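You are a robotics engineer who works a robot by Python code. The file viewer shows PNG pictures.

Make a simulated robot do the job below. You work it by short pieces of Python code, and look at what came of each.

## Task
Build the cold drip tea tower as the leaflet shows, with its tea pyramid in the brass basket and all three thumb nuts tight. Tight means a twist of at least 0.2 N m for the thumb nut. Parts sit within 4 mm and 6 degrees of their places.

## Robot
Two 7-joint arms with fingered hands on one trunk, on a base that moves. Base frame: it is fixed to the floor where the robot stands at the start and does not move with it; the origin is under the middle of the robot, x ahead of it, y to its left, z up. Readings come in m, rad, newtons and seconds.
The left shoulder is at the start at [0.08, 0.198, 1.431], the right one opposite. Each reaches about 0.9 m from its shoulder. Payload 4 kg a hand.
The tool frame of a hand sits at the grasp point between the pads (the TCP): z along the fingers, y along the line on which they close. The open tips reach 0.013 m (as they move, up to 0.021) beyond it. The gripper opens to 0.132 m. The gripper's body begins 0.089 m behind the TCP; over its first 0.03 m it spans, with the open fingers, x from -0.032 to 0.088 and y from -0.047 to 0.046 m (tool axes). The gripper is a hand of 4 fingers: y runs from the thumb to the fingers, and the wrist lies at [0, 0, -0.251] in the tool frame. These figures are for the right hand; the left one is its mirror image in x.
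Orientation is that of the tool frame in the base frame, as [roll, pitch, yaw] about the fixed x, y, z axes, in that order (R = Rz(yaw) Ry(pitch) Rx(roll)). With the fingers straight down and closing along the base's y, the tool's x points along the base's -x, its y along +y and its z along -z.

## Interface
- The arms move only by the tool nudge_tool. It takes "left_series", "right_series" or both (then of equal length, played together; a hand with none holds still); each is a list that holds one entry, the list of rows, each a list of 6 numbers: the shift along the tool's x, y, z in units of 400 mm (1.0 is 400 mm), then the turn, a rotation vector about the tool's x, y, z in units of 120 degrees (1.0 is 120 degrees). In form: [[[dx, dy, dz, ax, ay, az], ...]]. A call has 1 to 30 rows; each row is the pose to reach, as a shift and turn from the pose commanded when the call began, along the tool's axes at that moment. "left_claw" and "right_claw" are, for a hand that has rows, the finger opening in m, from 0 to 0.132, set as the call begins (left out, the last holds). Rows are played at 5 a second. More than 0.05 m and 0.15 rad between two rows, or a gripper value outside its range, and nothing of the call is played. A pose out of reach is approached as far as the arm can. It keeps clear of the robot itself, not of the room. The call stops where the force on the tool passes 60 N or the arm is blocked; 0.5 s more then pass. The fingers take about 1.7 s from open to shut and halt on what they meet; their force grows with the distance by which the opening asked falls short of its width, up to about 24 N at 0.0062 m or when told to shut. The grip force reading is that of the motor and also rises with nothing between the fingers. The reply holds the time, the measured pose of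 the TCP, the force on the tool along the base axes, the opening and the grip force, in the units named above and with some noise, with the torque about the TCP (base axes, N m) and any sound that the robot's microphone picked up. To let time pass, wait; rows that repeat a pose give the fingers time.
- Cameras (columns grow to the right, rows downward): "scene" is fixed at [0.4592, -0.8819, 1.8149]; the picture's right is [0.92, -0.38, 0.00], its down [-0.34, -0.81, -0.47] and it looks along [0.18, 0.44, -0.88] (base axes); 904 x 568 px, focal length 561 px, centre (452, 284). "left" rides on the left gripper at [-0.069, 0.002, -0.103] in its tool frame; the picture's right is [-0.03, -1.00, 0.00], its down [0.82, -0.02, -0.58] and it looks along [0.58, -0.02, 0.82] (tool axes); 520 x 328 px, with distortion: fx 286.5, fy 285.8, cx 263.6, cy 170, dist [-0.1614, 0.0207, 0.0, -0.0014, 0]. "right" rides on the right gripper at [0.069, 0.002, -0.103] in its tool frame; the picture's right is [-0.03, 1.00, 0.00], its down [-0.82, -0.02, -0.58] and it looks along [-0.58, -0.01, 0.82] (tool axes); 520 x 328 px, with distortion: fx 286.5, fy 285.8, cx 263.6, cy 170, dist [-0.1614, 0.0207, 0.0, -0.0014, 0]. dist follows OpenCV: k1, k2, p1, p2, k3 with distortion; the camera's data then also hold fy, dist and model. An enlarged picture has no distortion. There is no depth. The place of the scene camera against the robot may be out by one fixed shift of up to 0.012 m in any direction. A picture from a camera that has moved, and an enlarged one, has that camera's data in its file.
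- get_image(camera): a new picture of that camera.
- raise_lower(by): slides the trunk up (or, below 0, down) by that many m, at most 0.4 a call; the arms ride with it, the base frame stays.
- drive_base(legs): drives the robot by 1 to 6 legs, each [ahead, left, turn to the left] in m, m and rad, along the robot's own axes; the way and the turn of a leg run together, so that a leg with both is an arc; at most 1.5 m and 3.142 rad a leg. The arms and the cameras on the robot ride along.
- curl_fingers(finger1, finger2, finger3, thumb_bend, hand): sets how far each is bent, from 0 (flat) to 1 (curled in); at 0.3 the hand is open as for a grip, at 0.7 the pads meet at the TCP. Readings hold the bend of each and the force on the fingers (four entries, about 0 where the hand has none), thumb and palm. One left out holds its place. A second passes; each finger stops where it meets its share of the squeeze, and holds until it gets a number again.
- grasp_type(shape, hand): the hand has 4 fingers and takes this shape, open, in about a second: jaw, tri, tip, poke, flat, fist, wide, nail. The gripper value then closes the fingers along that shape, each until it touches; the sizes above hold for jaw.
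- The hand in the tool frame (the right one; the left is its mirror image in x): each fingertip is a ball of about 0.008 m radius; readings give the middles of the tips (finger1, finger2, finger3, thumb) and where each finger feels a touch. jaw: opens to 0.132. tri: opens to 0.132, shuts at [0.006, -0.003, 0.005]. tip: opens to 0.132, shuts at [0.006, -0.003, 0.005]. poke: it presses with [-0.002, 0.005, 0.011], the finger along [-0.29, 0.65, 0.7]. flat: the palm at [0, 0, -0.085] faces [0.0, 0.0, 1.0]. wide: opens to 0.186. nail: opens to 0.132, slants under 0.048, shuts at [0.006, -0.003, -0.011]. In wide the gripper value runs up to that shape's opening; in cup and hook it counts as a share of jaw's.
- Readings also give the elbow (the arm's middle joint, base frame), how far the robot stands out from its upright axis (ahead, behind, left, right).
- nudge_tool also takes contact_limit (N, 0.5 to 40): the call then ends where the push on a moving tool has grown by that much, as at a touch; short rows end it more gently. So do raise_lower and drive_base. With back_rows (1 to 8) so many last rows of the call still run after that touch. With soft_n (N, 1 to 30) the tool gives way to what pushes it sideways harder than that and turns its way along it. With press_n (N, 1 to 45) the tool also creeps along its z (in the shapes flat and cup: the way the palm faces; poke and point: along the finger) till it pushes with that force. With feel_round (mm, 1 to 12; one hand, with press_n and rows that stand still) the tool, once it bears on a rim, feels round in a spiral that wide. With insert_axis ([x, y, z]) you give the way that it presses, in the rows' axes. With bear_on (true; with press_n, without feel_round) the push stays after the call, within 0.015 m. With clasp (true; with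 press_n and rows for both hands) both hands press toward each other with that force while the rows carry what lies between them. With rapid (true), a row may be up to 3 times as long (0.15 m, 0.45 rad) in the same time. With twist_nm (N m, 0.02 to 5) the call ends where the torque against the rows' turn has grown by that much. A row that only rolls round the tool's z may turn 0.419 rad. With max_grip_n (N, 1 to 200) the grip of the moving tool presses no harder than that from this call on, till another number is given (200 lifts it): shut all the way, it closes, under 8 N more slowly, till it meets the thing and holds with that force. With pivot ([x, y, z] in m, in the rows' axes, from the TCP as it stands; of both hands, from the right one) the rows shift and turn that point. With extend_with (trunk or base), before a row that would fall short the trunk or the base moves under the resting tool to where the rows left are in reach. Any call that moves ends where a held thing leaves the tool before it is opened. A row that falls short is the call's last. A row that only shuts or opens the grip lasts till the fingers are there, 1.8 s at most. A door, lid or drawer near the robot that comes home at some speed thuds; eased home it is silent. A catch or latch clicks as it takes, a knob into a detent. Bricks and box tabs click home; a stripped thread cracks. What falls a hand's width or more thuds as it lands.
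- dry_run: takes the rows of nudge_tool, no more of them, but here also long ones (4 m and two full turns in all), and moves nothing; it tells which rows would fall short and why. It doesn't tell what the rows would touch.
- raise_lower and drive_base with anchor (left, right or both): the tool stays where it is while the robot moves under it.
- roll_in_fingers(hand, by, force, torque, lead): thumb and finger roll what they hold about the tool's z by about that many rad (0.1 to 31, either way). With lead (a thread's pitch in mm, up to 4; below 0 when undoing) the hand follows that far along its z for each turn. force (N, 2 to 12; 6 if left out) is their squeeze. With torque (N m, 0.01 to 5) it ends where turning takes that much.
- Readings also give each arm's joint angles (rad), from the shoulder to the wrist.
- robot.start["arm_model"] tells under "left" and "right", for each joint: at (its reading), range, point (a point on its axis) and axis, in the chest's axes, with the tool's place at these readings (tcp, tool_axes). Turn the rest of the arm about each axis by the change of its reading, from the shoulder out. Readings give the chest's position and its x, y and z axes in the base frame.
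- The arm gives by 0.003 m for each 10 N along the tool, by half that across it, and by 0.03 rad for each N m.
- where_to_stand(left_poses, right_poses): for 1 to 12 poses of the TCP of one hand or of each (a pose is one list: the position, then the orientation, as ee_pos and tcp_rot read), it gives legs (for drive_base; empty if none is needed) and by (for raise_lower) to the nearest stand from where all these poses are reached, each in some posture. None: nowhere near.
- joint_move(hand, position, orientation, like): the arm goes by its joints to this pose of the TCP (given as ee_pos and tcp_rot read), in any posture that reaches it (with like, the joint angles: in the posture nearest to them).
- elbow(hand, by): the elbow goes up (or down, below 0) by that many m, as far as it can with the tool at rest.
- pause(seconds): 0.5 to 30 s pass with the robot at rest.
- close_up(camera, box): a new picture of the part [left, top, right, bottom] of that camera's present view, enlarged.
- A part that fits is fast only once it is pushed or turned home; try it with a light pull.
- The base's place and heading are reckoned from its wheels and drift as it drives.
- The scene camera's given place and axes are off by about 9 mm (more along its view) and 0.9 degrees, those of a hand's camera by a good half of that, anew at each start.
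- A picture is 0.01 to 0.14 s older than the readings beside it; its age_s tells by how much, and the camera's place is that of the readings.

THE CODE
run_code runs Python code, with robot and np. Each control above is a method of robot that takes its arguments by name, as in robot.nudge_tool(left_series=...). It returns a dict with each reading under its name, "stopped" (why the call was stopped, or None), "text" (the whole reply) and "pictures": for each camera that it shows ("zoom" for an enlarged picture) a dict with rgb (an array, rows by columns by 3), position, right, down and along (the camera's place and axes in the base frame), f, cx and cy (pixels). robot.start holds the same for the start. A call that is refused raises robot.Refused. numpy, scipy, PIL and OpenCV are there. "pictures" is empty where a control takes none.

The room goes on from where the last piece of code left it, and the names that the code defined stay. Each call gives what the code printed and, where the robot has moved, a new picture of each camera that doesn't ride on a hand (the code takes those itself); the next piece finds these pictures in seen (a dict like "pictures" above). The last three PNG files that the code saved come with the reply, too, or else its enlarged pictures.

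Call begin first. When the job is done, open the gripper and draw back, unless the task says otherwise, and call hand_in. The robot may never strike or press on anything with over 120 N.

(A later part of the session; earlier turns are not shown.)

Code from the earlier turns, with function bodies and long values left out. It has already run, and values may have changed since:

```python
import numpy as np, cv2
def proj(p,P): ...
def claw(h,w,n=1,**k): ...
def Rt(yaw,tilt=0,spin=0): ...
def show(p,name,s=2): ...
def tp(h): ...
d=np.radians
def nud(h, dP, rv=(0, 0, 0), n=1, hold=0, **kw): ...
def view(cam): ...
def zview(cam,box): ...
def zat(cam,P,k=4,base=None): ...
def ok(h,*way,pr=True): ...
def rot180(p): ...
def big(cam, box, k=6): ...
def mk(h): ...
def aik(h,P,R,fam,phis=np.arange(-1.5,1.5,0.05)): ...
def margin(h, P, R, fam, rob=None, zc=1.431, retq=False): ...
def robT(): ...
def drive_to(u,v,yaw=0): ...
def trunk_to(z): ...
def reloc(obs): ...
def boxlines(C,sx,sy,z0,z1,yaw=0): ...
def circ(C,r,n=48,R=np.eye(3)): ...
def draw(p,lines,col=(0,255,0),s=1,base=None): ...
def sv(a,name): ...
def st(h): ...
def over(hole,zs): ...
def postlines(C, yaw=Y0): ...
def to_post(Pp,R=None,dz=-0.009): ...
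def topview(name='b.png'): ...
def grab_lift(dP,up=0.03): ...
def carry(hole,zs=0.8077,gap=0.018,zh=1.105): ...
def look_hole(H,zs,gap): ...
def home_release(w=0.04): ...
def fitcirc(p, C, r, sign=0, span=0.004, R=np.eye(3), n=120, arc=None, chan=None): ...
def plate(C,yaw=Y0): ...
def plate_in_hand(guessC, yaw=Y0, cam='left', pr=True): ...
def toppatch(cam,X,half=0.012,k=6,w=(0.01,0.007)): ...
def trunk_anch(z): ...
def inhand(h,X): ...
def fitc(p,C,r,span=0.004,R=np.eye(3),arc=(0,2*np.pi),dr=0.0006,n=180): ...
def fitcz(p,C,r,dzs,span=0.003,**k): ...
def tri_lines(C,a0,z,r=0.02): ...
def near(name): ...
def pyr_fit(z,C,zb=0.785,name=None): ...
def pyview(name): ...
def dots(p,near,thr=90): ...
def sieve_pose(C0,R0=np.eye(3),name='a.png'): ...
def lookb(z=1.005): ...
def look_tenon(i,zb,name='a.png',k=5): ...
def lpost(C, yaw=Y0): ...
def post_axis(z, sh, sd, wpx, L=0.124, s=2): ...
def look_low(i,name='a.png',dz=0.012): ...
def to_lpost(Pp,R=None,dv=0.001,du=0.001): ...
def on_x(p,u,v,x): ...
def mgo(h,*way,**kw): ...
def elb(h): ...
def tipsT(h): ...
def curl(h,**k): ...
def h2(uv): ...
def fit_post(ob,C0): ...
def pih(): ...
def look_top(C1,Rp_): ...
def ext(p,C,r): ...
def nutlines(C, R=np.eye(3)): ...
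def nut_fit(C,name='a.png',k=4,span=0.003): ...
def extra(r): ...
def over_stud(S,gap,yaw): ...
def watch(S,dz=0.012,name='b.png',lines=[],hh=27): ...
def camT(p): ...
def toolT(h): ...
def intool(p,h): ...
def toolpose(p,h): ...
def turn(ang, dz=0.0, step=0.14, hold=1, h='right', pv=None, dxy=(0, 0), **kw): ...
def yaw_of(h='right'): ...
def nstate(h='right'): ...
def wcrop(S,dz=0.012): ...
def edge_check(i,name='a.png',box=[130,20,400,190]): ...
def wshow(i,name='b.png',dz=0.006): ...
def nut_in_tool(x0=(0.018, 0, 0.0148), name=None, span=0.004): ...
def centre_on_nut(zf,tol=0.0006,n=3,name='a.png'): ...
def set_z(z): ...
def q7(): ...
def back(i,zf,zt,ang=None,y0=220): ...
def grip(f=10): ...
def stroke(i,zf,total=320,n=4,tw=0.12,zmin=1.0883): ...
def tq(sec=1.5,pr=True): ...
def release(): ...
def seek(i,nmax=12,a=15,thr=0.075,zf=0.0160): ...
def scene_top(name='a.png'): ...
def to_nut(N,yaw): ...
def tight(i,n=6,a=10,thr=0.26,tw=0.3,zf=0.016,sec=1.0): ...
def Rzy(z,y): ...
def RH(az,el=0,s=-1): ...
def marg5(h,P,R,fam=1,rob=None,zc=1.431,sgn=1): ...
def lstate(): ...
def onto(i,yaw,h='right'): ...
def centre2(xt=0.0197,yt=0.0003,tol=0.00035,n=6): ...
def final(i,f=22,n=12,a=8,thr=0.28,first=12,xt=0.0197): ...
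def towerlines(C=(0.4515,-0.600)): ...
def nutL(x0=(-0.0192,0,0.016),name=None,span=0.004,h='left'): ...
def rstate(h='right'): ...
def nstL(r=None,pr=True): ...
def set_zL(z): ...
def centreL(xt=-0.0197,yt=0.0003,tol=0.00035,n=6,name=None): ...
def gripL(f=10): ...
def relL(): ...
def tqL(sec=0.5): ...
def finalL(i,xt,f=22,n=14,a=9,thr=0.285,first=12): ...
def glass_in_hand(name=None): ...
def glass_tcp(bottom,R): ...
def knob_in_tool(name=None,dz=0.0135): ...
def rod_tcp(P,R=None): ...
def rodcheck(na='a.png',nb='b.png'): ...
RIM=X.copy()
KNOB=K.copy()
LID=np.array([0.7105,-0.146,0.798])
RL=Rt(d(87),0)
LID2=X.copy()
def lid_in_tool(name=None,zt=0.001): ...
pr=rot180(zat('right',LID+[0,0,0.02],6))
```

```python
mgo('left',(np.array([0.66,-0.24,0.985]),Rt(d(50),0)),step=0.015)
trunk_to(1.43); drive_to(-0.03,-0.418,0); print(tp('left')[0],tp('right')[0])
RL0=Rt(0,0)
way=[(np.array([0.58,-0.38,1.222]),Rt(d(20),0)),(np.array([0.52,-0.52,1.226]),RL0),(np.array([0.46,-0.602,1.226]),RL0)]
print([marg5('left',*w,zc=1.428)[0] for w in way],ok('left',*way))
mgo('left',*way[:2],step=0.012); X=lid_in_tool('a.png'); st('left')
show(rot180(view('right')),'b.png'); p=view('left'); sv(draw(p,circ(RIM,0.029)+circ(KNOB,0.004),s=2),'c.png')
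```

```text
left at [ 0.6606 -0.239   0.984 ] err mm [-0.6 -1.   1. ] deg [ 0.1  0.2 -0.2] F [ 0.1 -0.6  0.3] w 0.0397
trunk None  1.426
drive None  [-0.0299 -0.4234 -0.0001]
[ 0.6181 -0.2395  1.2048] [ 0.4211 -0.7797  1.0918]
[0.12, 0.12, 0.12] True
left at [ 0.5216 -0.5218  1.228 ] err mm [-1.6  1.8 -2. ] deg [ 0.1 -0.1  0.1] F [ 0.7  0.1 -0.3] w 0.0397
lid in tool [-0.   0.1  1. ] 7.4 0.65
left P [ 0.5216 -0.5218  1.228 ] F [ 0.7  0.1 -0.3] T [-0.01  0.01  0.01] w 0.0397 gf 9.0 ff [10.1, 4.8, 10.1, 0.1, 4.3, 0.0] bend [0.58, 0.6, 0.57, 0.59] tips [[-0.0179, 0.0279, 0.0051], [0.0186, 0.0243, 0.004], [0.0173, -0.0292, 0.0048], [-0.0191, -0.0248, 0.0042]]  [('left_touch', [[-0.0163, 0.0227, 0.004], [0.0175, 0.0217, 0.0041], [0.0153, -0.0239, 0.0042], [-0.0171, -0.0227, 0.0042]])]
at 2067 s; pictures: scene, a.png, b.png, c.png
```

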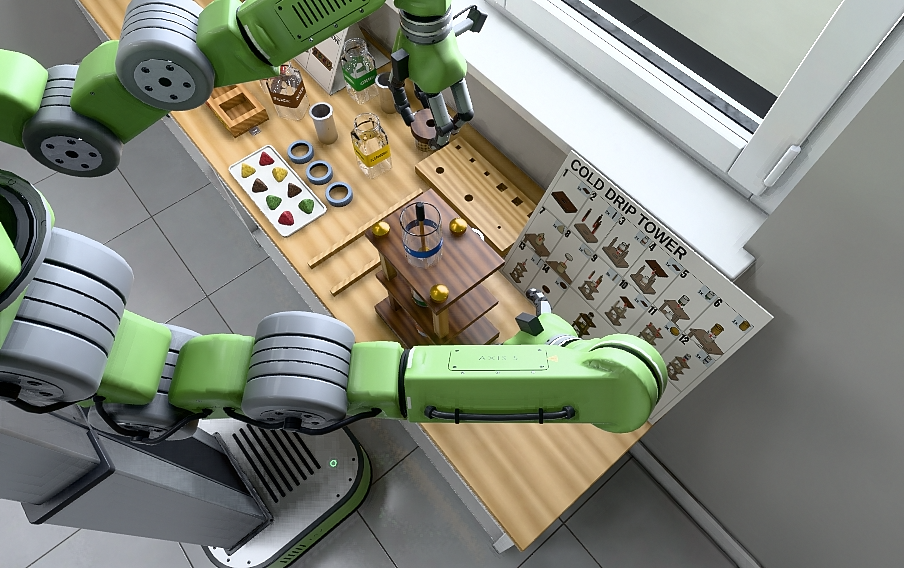

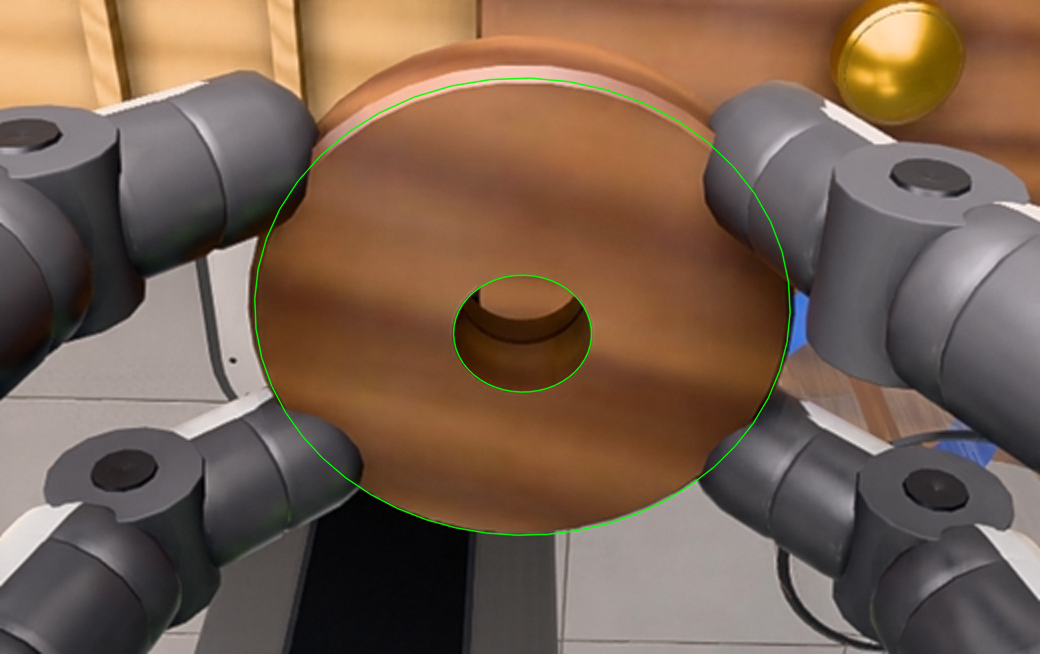

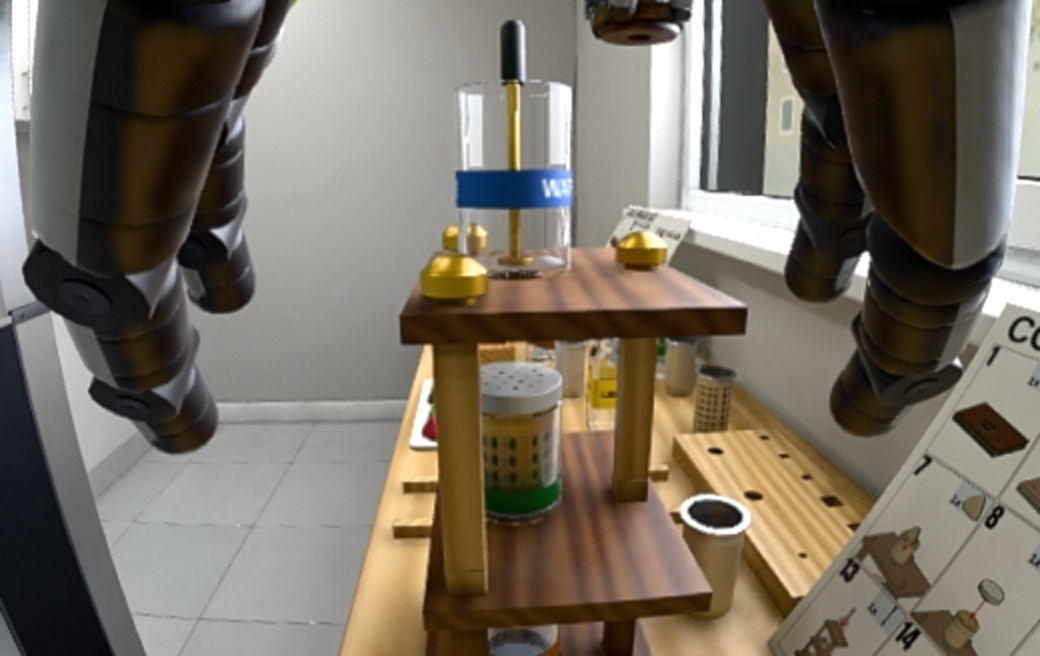

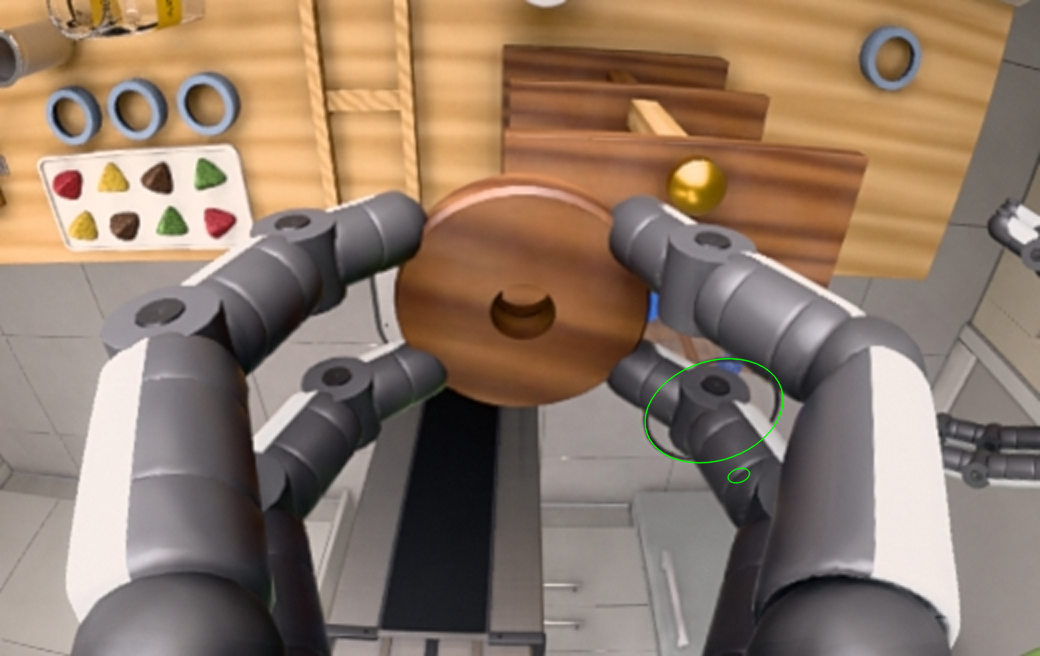

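```python
Pr,Rr_=tp('right')
for tl,dv,dz in ((48,-0.01,0.0),(46,0,0.0),(44,0,0.0)):
    w=(Pr+[0,dv,dz],Rt(d(88),d(tl)))
    if ok('right',w,pr=False): mgo('right',w,step=0.02); break
mgo('left',(np.array([0.47,-0.575,1.226]),RL0),(np.r_[KNOB[:2],1.224],RL0),step=0.008,contact_limit=3)
def lidcheck(na='a.png',nb='b.png'):
    z=zat('left',RIM+[0.005,0,0.01],2.0); Pz,Rz_=toolpose(z,'left')
    H0=Pz+Rz_@[0,0.0003,0.001]; H,r1,s1=fitc(z,H0,0.0074,span=0.002,dr=0.0003)
    X,rr,s=fitc(z,RIM,[0.0267,0.029],span=0.006,dr=0.0002,arc=(d(-55),d(55)))
    print('hole',H,s1,'rim',X,round(rr*1000,1),s,'rim-hole mm',((X-H)[:2]*1000).round(1))
    sv(draw(z,circ(X,0.0267)+circ(H,r1),s=2),na)
    p=rot180(zat('right',np.r_[RIM[:2],1.19],3.5)); show(p,nb); return (X-H)[:2]
e=lidcheck()
```

```text
left at [ 0.4343 -0.6035  1.2238] err mm [0.3 0.6 0.2] deg [-0.3 -0.  -0.1] F [0.4 0.2 0.1] w 0.0397
hole [ 0.4349 -0.6046  1.2216] 0.73 rim [ 0.4348 -0.6023  1.1626] 26.7 0.57 rim-hole mm [-0.1  2.3]
at 2073 s; pictures: scene, a.png, b.png
```

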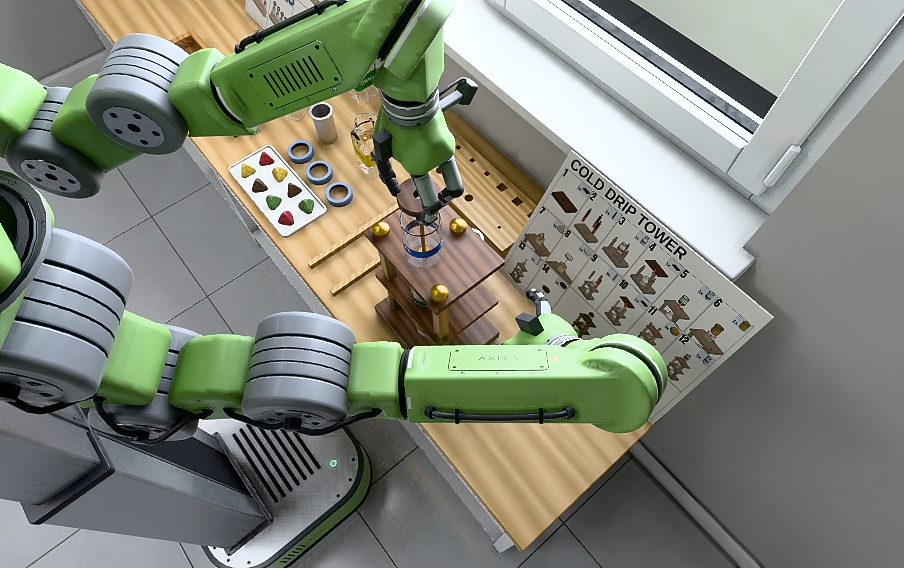

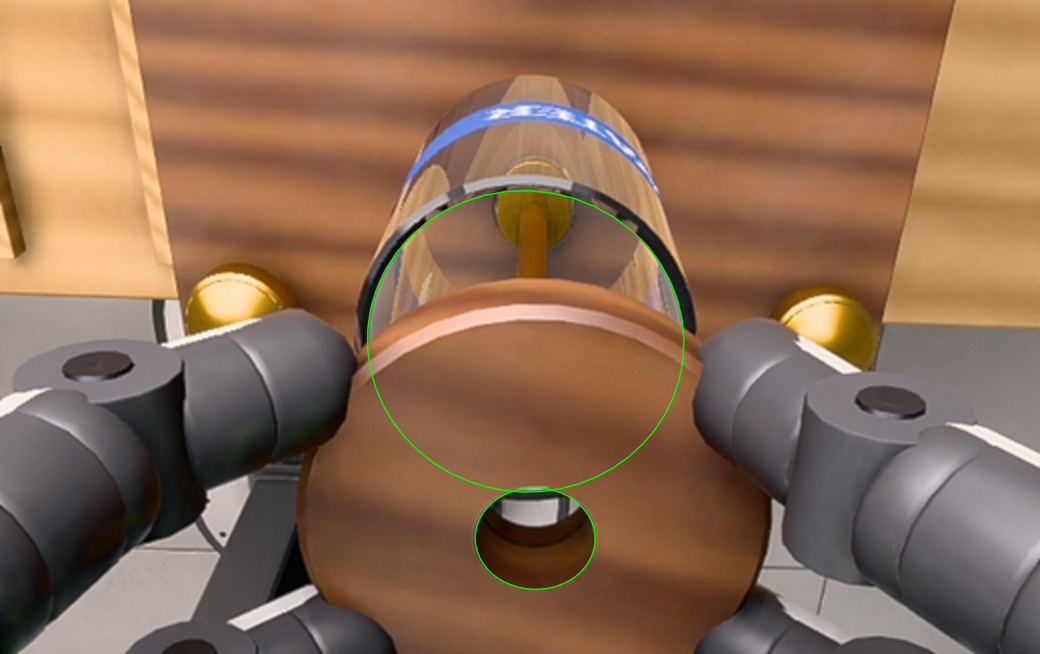

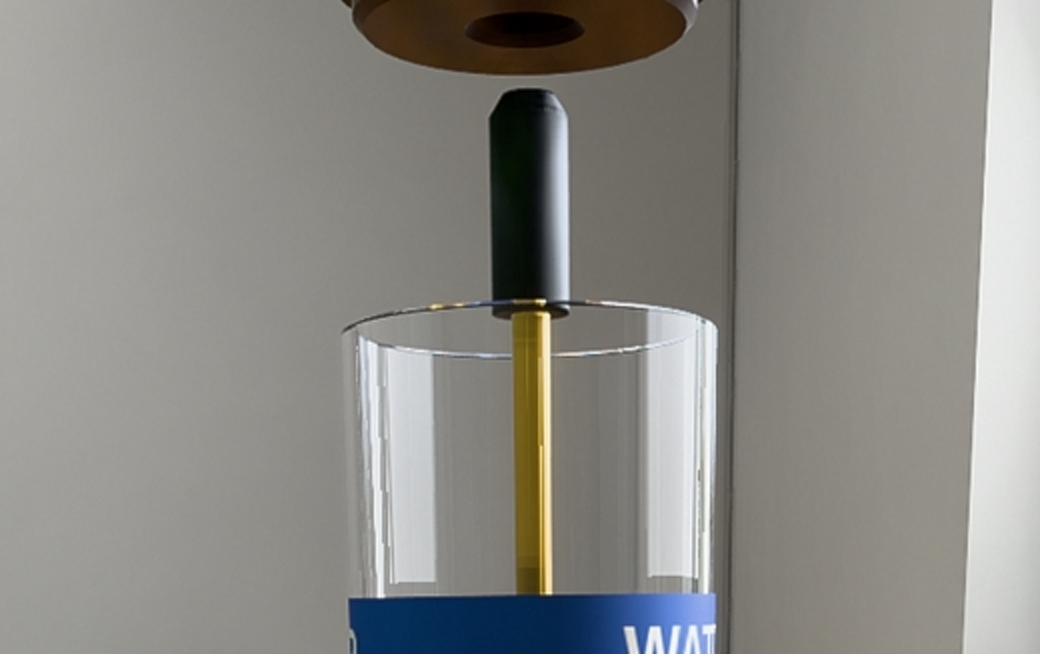

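```python
r=nud('left',[0.0001,0.0018,-0.005],n=3,hold=2,contact_limit=2); e=lidcheck('c.png','b.png')
r=nud('left',[e[0]*0.7,(e[1]-0.0003)*0.7,-0.028],n=14,hold=1,contact_limit=2); st('left'); e=lidcheck()
```

```text
hole [ 0.4356 -0.6022  1.2178] 0.72 rim [ 0.4341 -0.6014  1.1626] 26.9 0.59 rim-hole mm [-1.5  0.8]
left P [ 0.4362 -0.6006  1.1899] F [ 0.6  0.5 -0.3] T [-0.02  0.01 -0.01] w 0.0397 gf 8.9 ff [10.1, 4.9, 10.1, 0.0, 4.4, 0.0] bend [0.58, 0.6, 0.57, 0.59] tips [[-0.0179, 0.0279, 0.0051], [0.0186, 0.0243, 0.004], [0.0173, -0.0292, 0.0048], [-0.0191, -0.0248, 0.0042]]  [('left_touch', [[-0.0153, 0.023, 0.0054], [0.0174, 0.0221, 0.0034], [0.0163, -0.0236, 0.0043], [-0.0181, -0.0232, 0.0037]])]
hole [ 0.4365 -0.6012  1.1911] 0.8 rim [ 0.4351 -0.6016  1.1626] 26.6 0.57 rim-hole mm [-1.4 -0.4]
at 2077 s; pictures: scene, c.png, a.png, b.png
```

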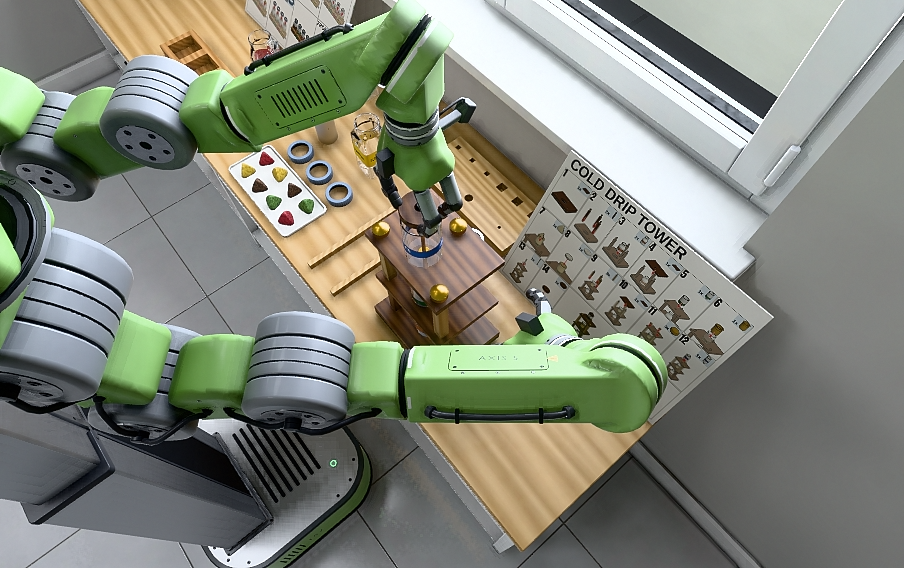

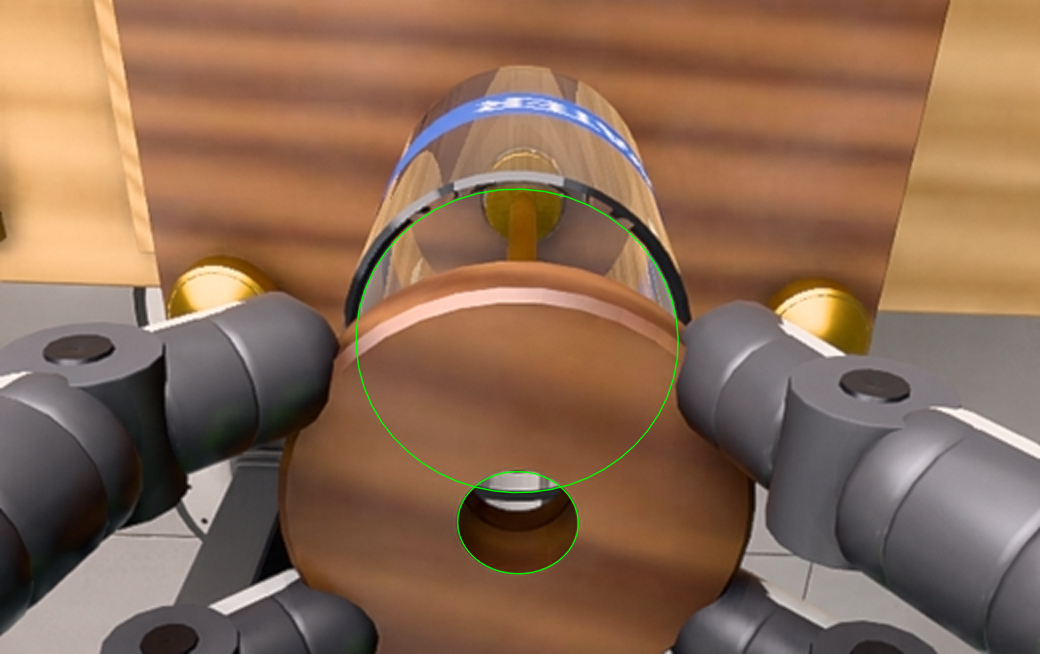

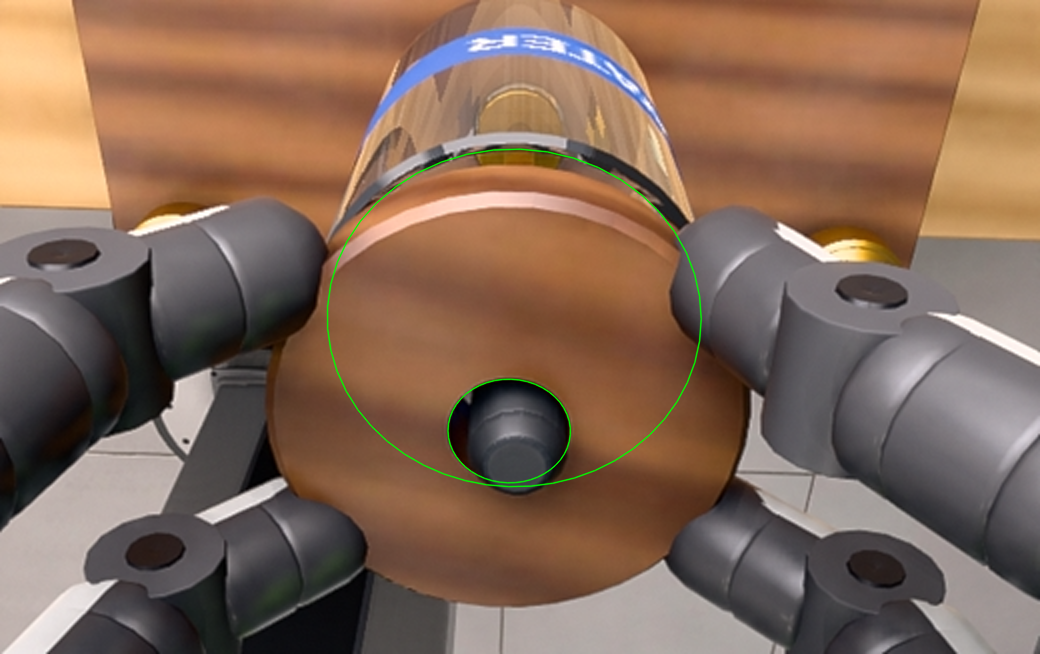

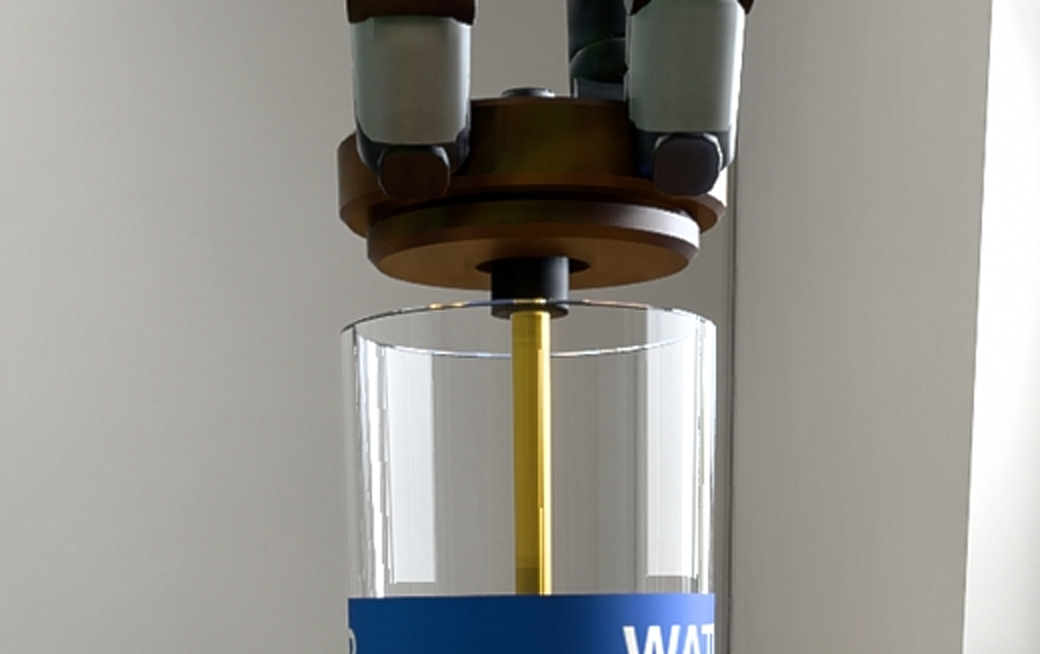

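```python
nud('left',[-0.0008,-0.0005,-0.005],n=3,hold=1,contact_limit=2)
r=nud('left',[0,0,-0.015],n=15,hold=1,contact_limit=2); st('left')
p=rot180(zat('right',np.r_[RIM[:2],1.17],4.5)); show(p,'b.png'); X=lid_in_tool('a.png')
```

```text
! stopped in row 11 (left hand): the force on the tool changed by as much as was asked; the commanded pose now lies on the row's line, as far along as the tool got stopped in row 11 (left hand): the force on the tool changed by as much as was asked; the commanded pose now lies on the row's line, as far along as the tool got
left P [ 0.4338 -0.6032  1.1769] F [-0.1  0.   0.2] T [-0.01 -0.04  0.01] w 0.0397 gf 9.5 ff [10.3, 5.1, 10.6, 0.1, 4.9, 0.1] bend [0.58, 0.6, 0.58, 0.59] tips [[-0.0184, 0.0282, 0.0038], [0.0186, 0.0243, 0.004], [0.0179, -0.0291, 0.0035], [-0.0181, -0.0253, 0.0051]] stopped in row 11 (left hand): the force on the tool changed by as much as was asked; the commanded pose now lies on the row's line, as far along as the tool got [('left_touch', [[-0.0163, 0.0223, 0.0052], [0.0171, 0.0232, 0.0045], [0.0165, -0.0244, 0.0035], [-0.0168, -0.0229, 0.0051]])]
lid in tool [0.2 0.2 1. ] 7.4 0.72
at 2081 s; pictures: scene, b.png, a.png
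```

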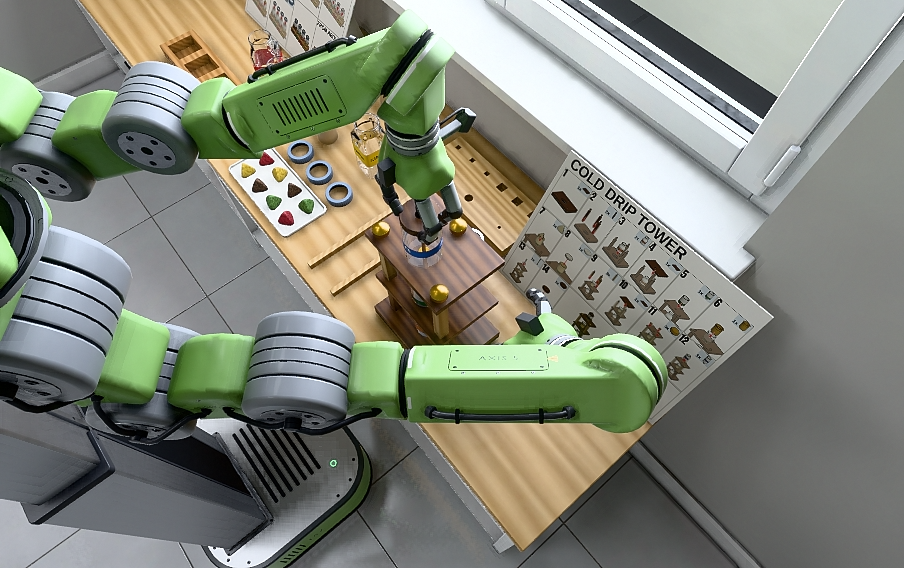

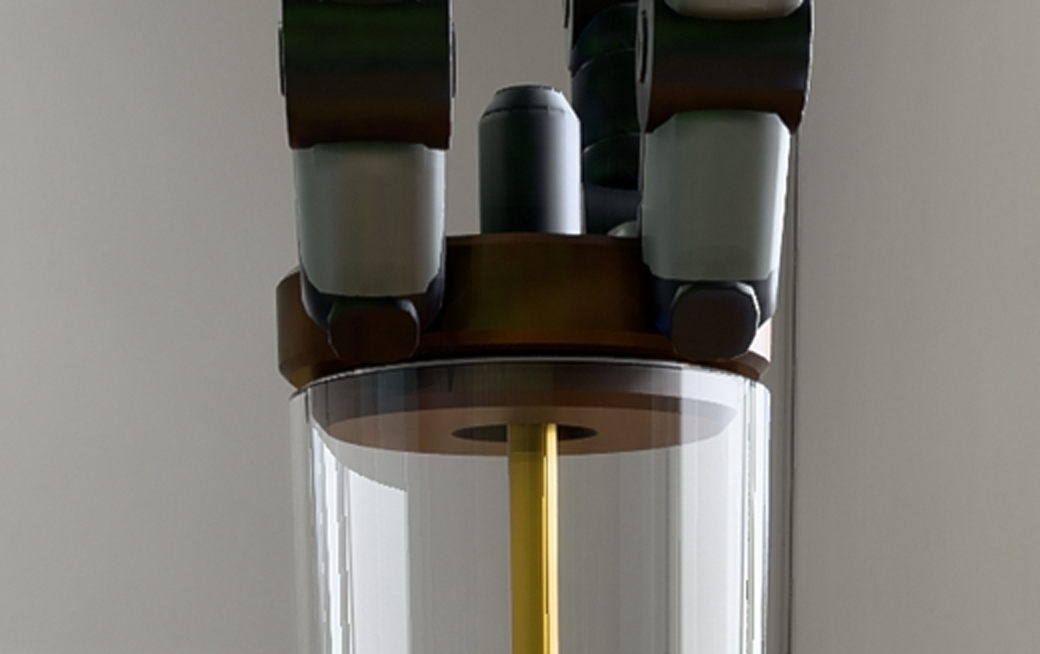

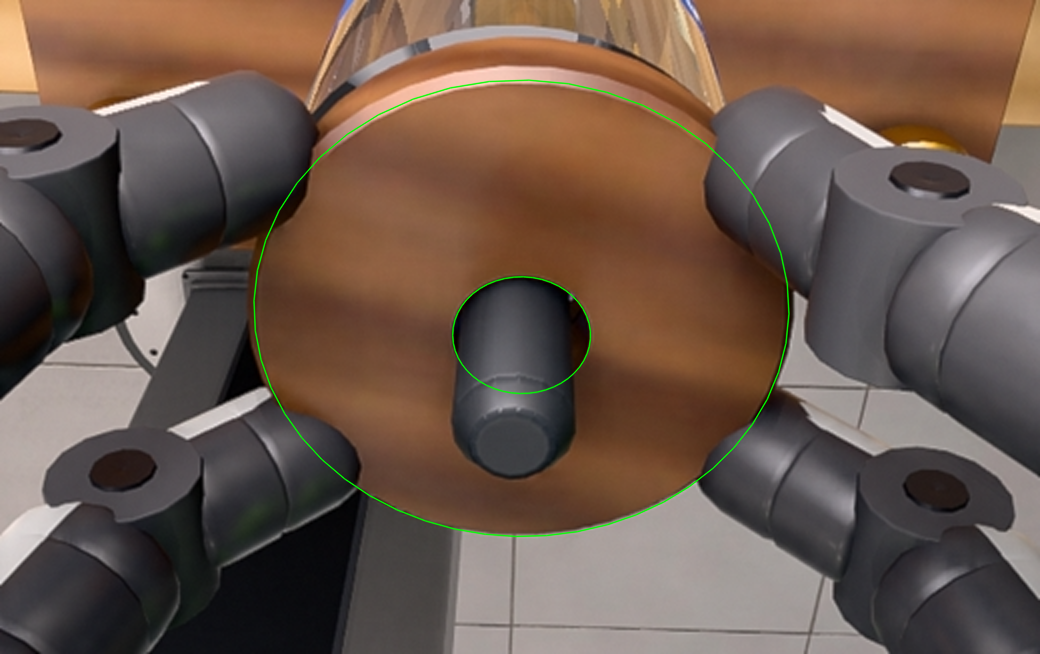

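```python
claw('left',0.044,2); claw('left',0.052,2); claw('left',0.066,2); st('left')
p=rot180(zat('right',np.r_[RIM[:2],1.17],4.5)); show(p,'c.png')
nud('left',[0,0,0.046],n=8,hold=1,contact_limit=2.5); st('left')
p=rot180(zat('right',np.r_[RIM[:2],1.14],2.3)); show(p,'b.png')
show(zat('left',RIM,2),'a.png')
```

```text
left P [ 0.4337 -0.6031  1.177 ] F [-0.2 -0.4  0.8] T [ 0.01 -0.03 -0.02] w 0.0649 gf 0.0 ff [0.0, 0.0, 0.1, 0.0, 0.1, 0.0] bend [0.51, 0.5, 0.5, 0.5] tips [[-0.0181, 0.0405, 0.005], [0.0179, 0.0417, 0.0054], [0.0187, -0.0405, 0.0048], [-0.0182, -0.0415, 0.0052]]  []
left P [ 0.4343 -0.6024  1.2245] F [-0.6 -1.2  0.5] T [ 0.01  0.03 -0.01] w 0.0649 gf 0.1 ff [0.0, 0.0, 0.0, 0.0, 0.0, 0.0] bend [0.51, 0.5, 0.5, 0.5] tips [[-0.0181, 0.0405, 0.005], [0.0179, 0.0417, 0.0054], [0.0187, -0.0405, 0.0048], [-0.0182, -0.0415, 0.0052]]  []
at 2086 s; pictures: scene, c.png, b.png, a.png
```

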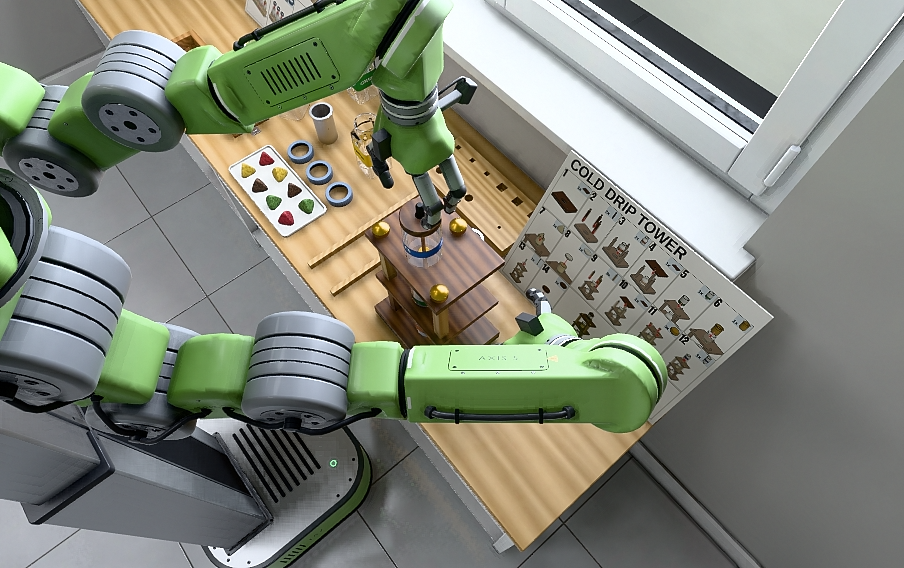

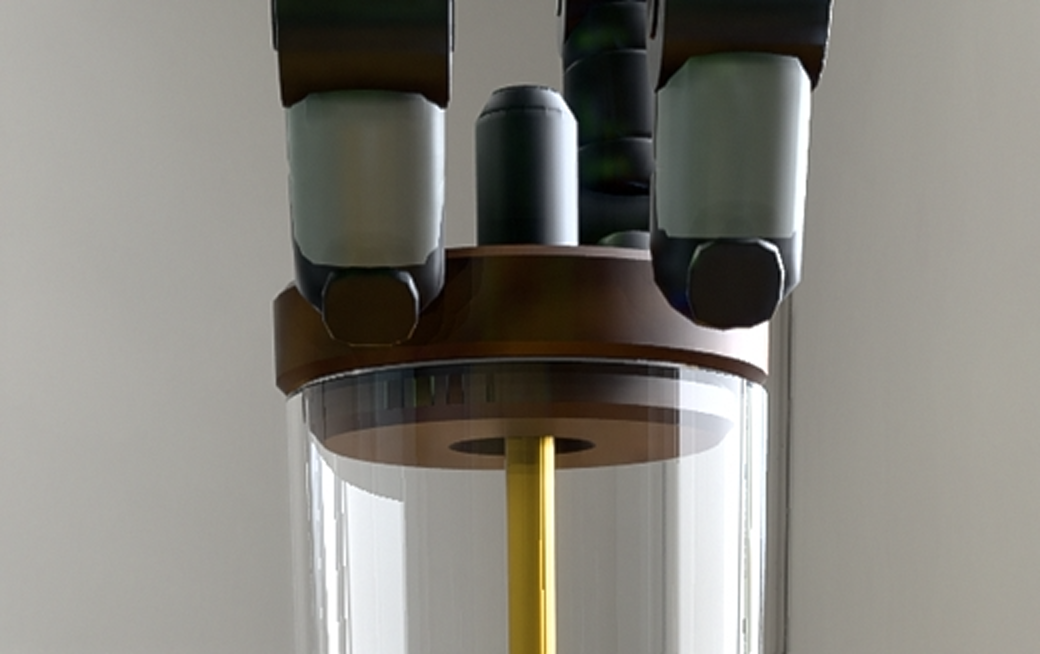

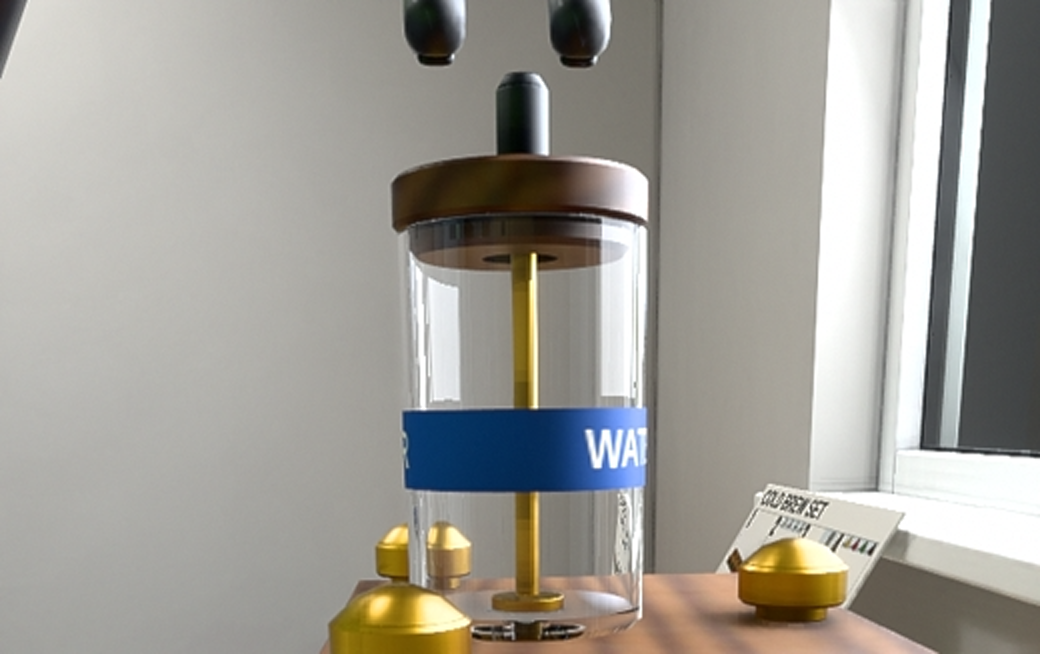

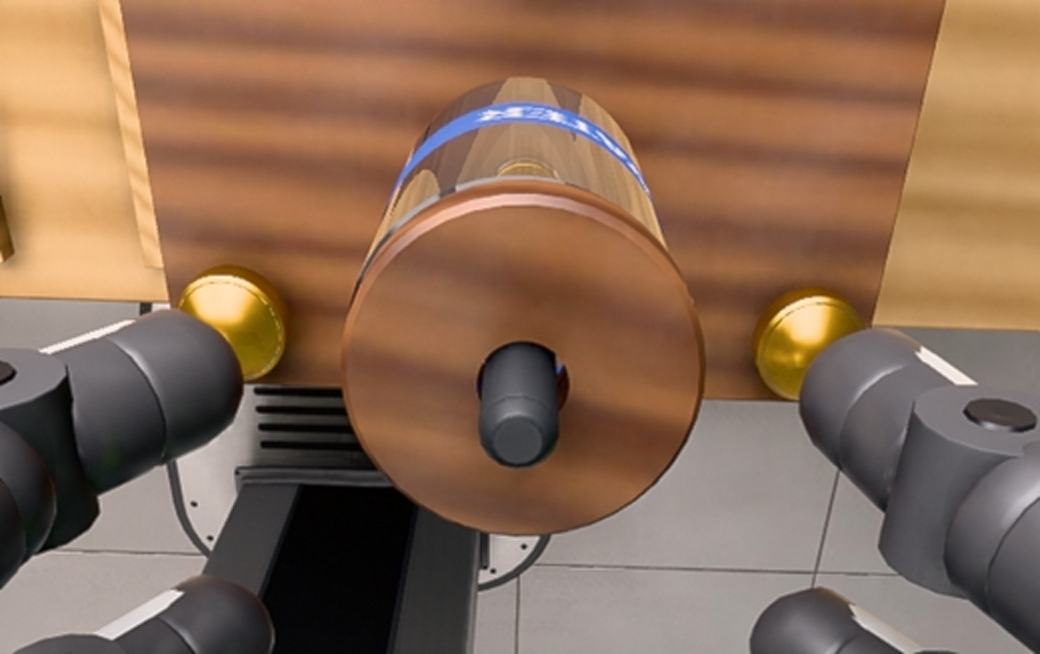

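```python
print(tp('left'), tp('right'))
r = mgo('left', np.array([0.47,-0.575,1.226]), np.array([0.52,-0.52,1.226]), (np.array([0.58,-0.38,1.222]), Rt(np.radians(20),0)), contact_limit=5)
print(r.get('stopped') if isinstance(r,dict) else r)
print(tp('left'))
```

```text
(array([ 0.4343, -0.6024,  1.2245]), array([[-1.    , -0.0025, -0.    ],
       [-0.0025,  1.    ,  0.0046],
       [ 0.    ,  0.0046, -1.    ]])) (array([ 0.4259, -0.7797,  1.0902]), array([[-0.0337, -0.9989,  0.0313],
       [-0.7609,  0.046 ,  0.6473],
       [-0.648 , -0.002 , -0.7616]]))
left at [ 0.5773 -0.3797  1.2218] err mm [ 2.7 -0.3  0.2] deg [-0.1 -0.  -0. ] F [ 0.2 -0.7  0.6] w 0.0649
None
(array([ 0.5773, -0.3797,  1.2218]), array([[-0.9395, -0.3424, -0.0005],
       [-0.3424,  0.9395,  0.0015],
       [ 0.    ,  0.0016, -1.    ]]))
at 2098 s; pictures: scene
```

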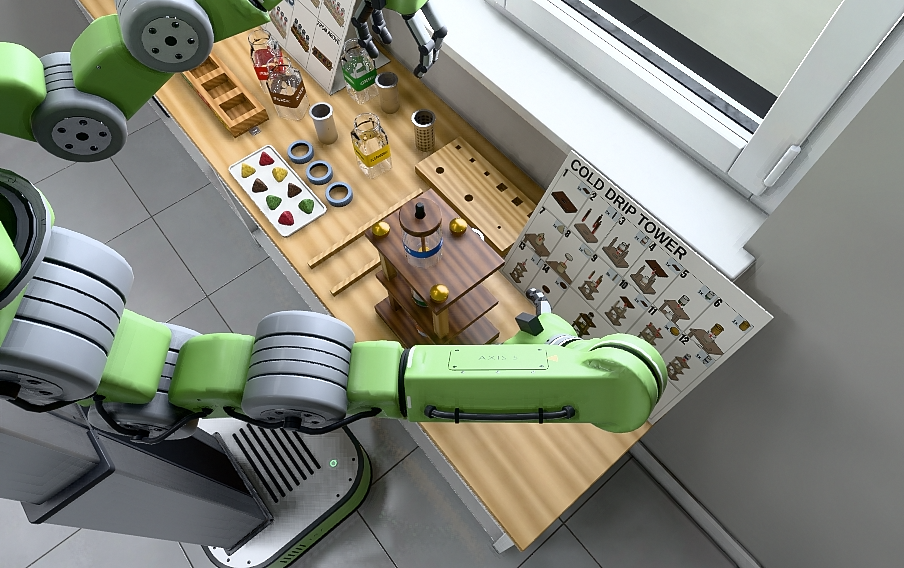

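```python
import inspect
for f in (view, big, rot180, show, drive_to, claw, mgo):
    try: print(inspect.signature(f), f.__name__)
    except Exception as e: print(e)
p = robot.get_image(camera='right')['pictures']['right']
from PIL import Image
im = Image.fromarray(p['rgb']).resize((1040,656), Image.LANCZOS); im.save('r_final.png')
z = robot.close_up(camera='scene', box=[340,170,530,380])['pictures']['zoom']
Image.fromarray(z['rgb']).save('s_final.png')
```

```text
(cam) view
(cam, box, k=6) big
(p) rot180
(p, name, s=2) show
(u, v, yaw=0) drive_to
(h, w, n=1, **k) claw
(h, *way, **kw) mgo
at 2098 s; pictures: r_final.png, s_final.png
```

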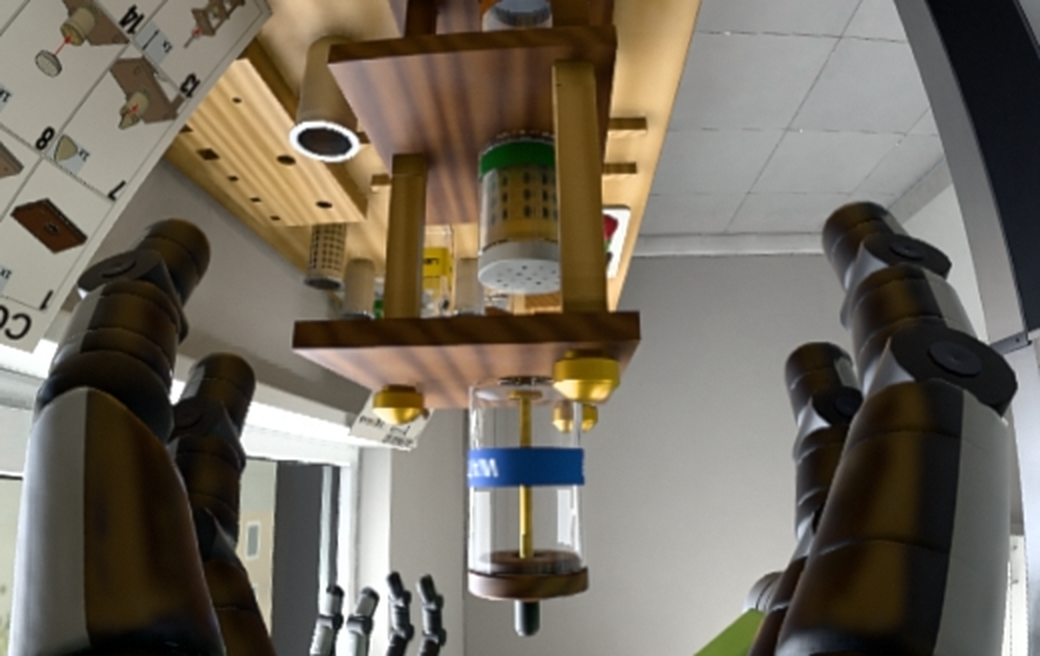

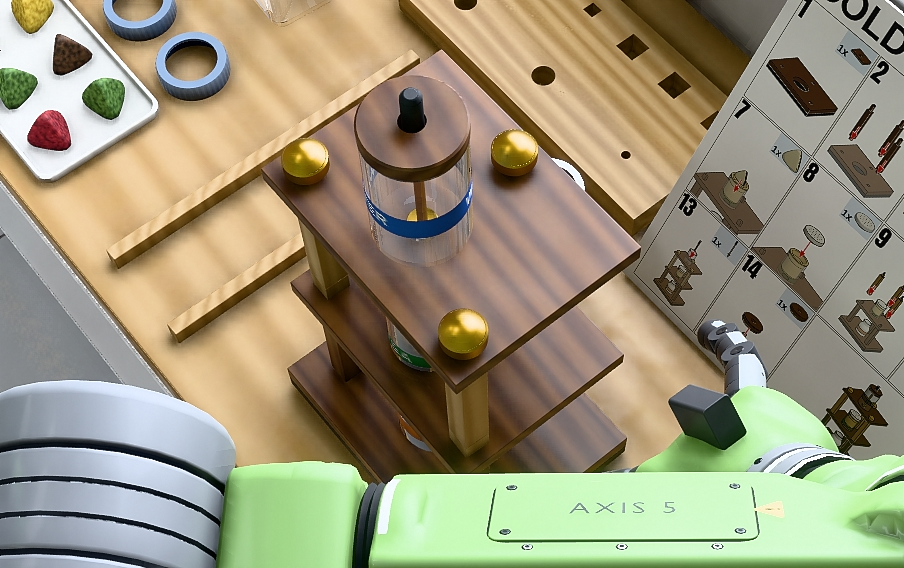

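```python
r = claw('left', 0.132, 3, max_grip_n=200)
r = robot.drive_base(legs=[[-0.22,0,0]], contact_limit=6)
print(r['stopped']); print(r['text'][:1500])
```

```text
None
time_s: 2105.0
left_ee_pos: [0.4505, -0.2492, 1.2222]
left_tcp_rot: [3.141, 0.001, -2.487]
left_ft_force: [-0.6, -0.2, 0.9]
left_ft_torque: [0.03, -0.03, 0.01]
left_grip_width: 0.1311
left_finger_force: 0.2
left_shape: jaw
left_bend: [0.3, 0.3, 0.3, 0.31]
left_finger forces: [0.0, 0.0, 0.0, 0.0, 0.1, 0.1]
left_fingertips: [[-0.0185, 0.0739, 0.0046], [0.018, 0.0742, 0.0054], [0.0174, -0.0738, 0.0047], [-0.0182, -0.0735, 0.0049]]
left_joint angles: [-0.286, 0.719, 1.175, 0.14, 1.944, 2.754, -2.133]
left_elbow: [0.1582, -0.2561, 1.3703]
right_ee_pos: [0.4246, -0.6777, 1.0906]
right_tcp_rot: [-3.139, 0.705, -1.309]
right_ft_force: [-0.6, 0.1, 0.6]
right_ft_torque: [-0.01, 0.0, 0.0]
right_grip_width: 0.132
right_finger_force: 0.1
right_shape: jaw
right_bend: [0.3, 0.3, 0.3, 0.25]
right_finger forces: [0.0, 0.0, 0.0, 0.0, 0.0, 0.1]
right_fingertips: [[0.0185, 0.074, 0.005], [-0.018, 0.0738, 0.0053], [-0.0176, -0.0736, 0.0055], [0.0184, -0.0741, 0.005]]
right_joint angles: [0.723, 0.087, 1.555, 0.019, 2.449, 2.871, -1.799]
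right_elbow: [0.1802, -0.711, 1.2902]
trunk travel left (down, up): [-0.82, 0.02]
robot x, y, heading: [-0.119, -0.4704, 0.304]
stands out: [0.7, 0.275, 0.28, 0.581]
chest position: [-0.1139, -0.4725, 1.4106]
chest axes: [[0.9538, 0.3003, -0.002], [-0.3003, 0.9538, 0.0013], [0.0023, -0.0006, 1.0]]
stops so far: 1
at 2105 s; pictures: scene
```

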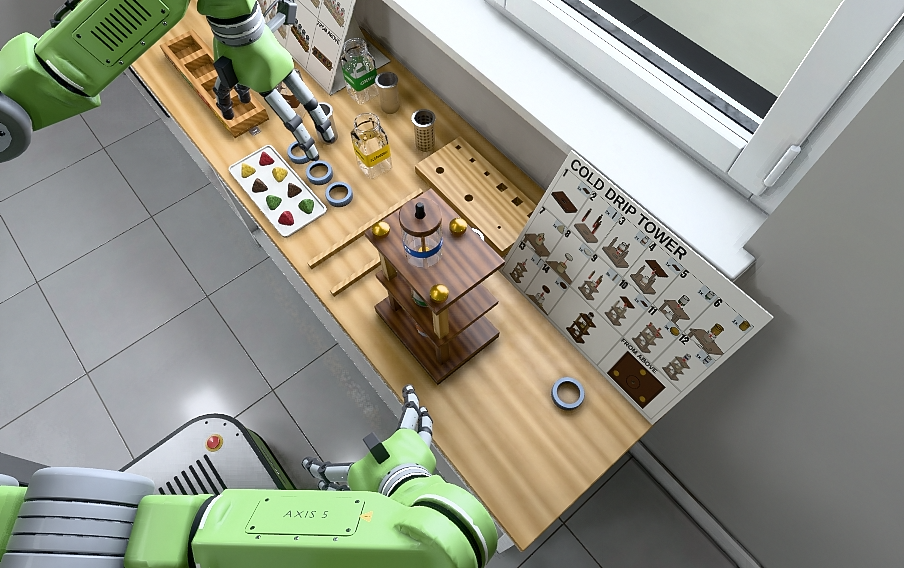

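```python
s0 = robot.start['pictures']['scene']['rgb']
s1 = seen['scene']['rgb']
box=(130,0,790,560)
a=Image.fromarray(s0).crop(box); b=Image.fromarray(s1).crop(box)
W,H=a.size
c=Image.new('RGB',(2*W,H)); c.paste(a,(0,0)); c.paste(b,(W,0)); c=c.resize((int(2*W*1.4),int(H*1.4)),Image.LANCZOS); c.save('cmp.png')
z = robot.close_up(camera='scene', box=[490,140,790,430])['pictures']['zoom']
Image.fromarray(z['rgb']).save('leaf.png')
z = robot.close_up(camera='scene', box=[330,175,540,395])['pictures']['zoom']
Image.fromarray(z['rgb']).save('tow.png')
```

```text
at 2105 s; pictures: cmp.png, leaf.png, tow.png
```

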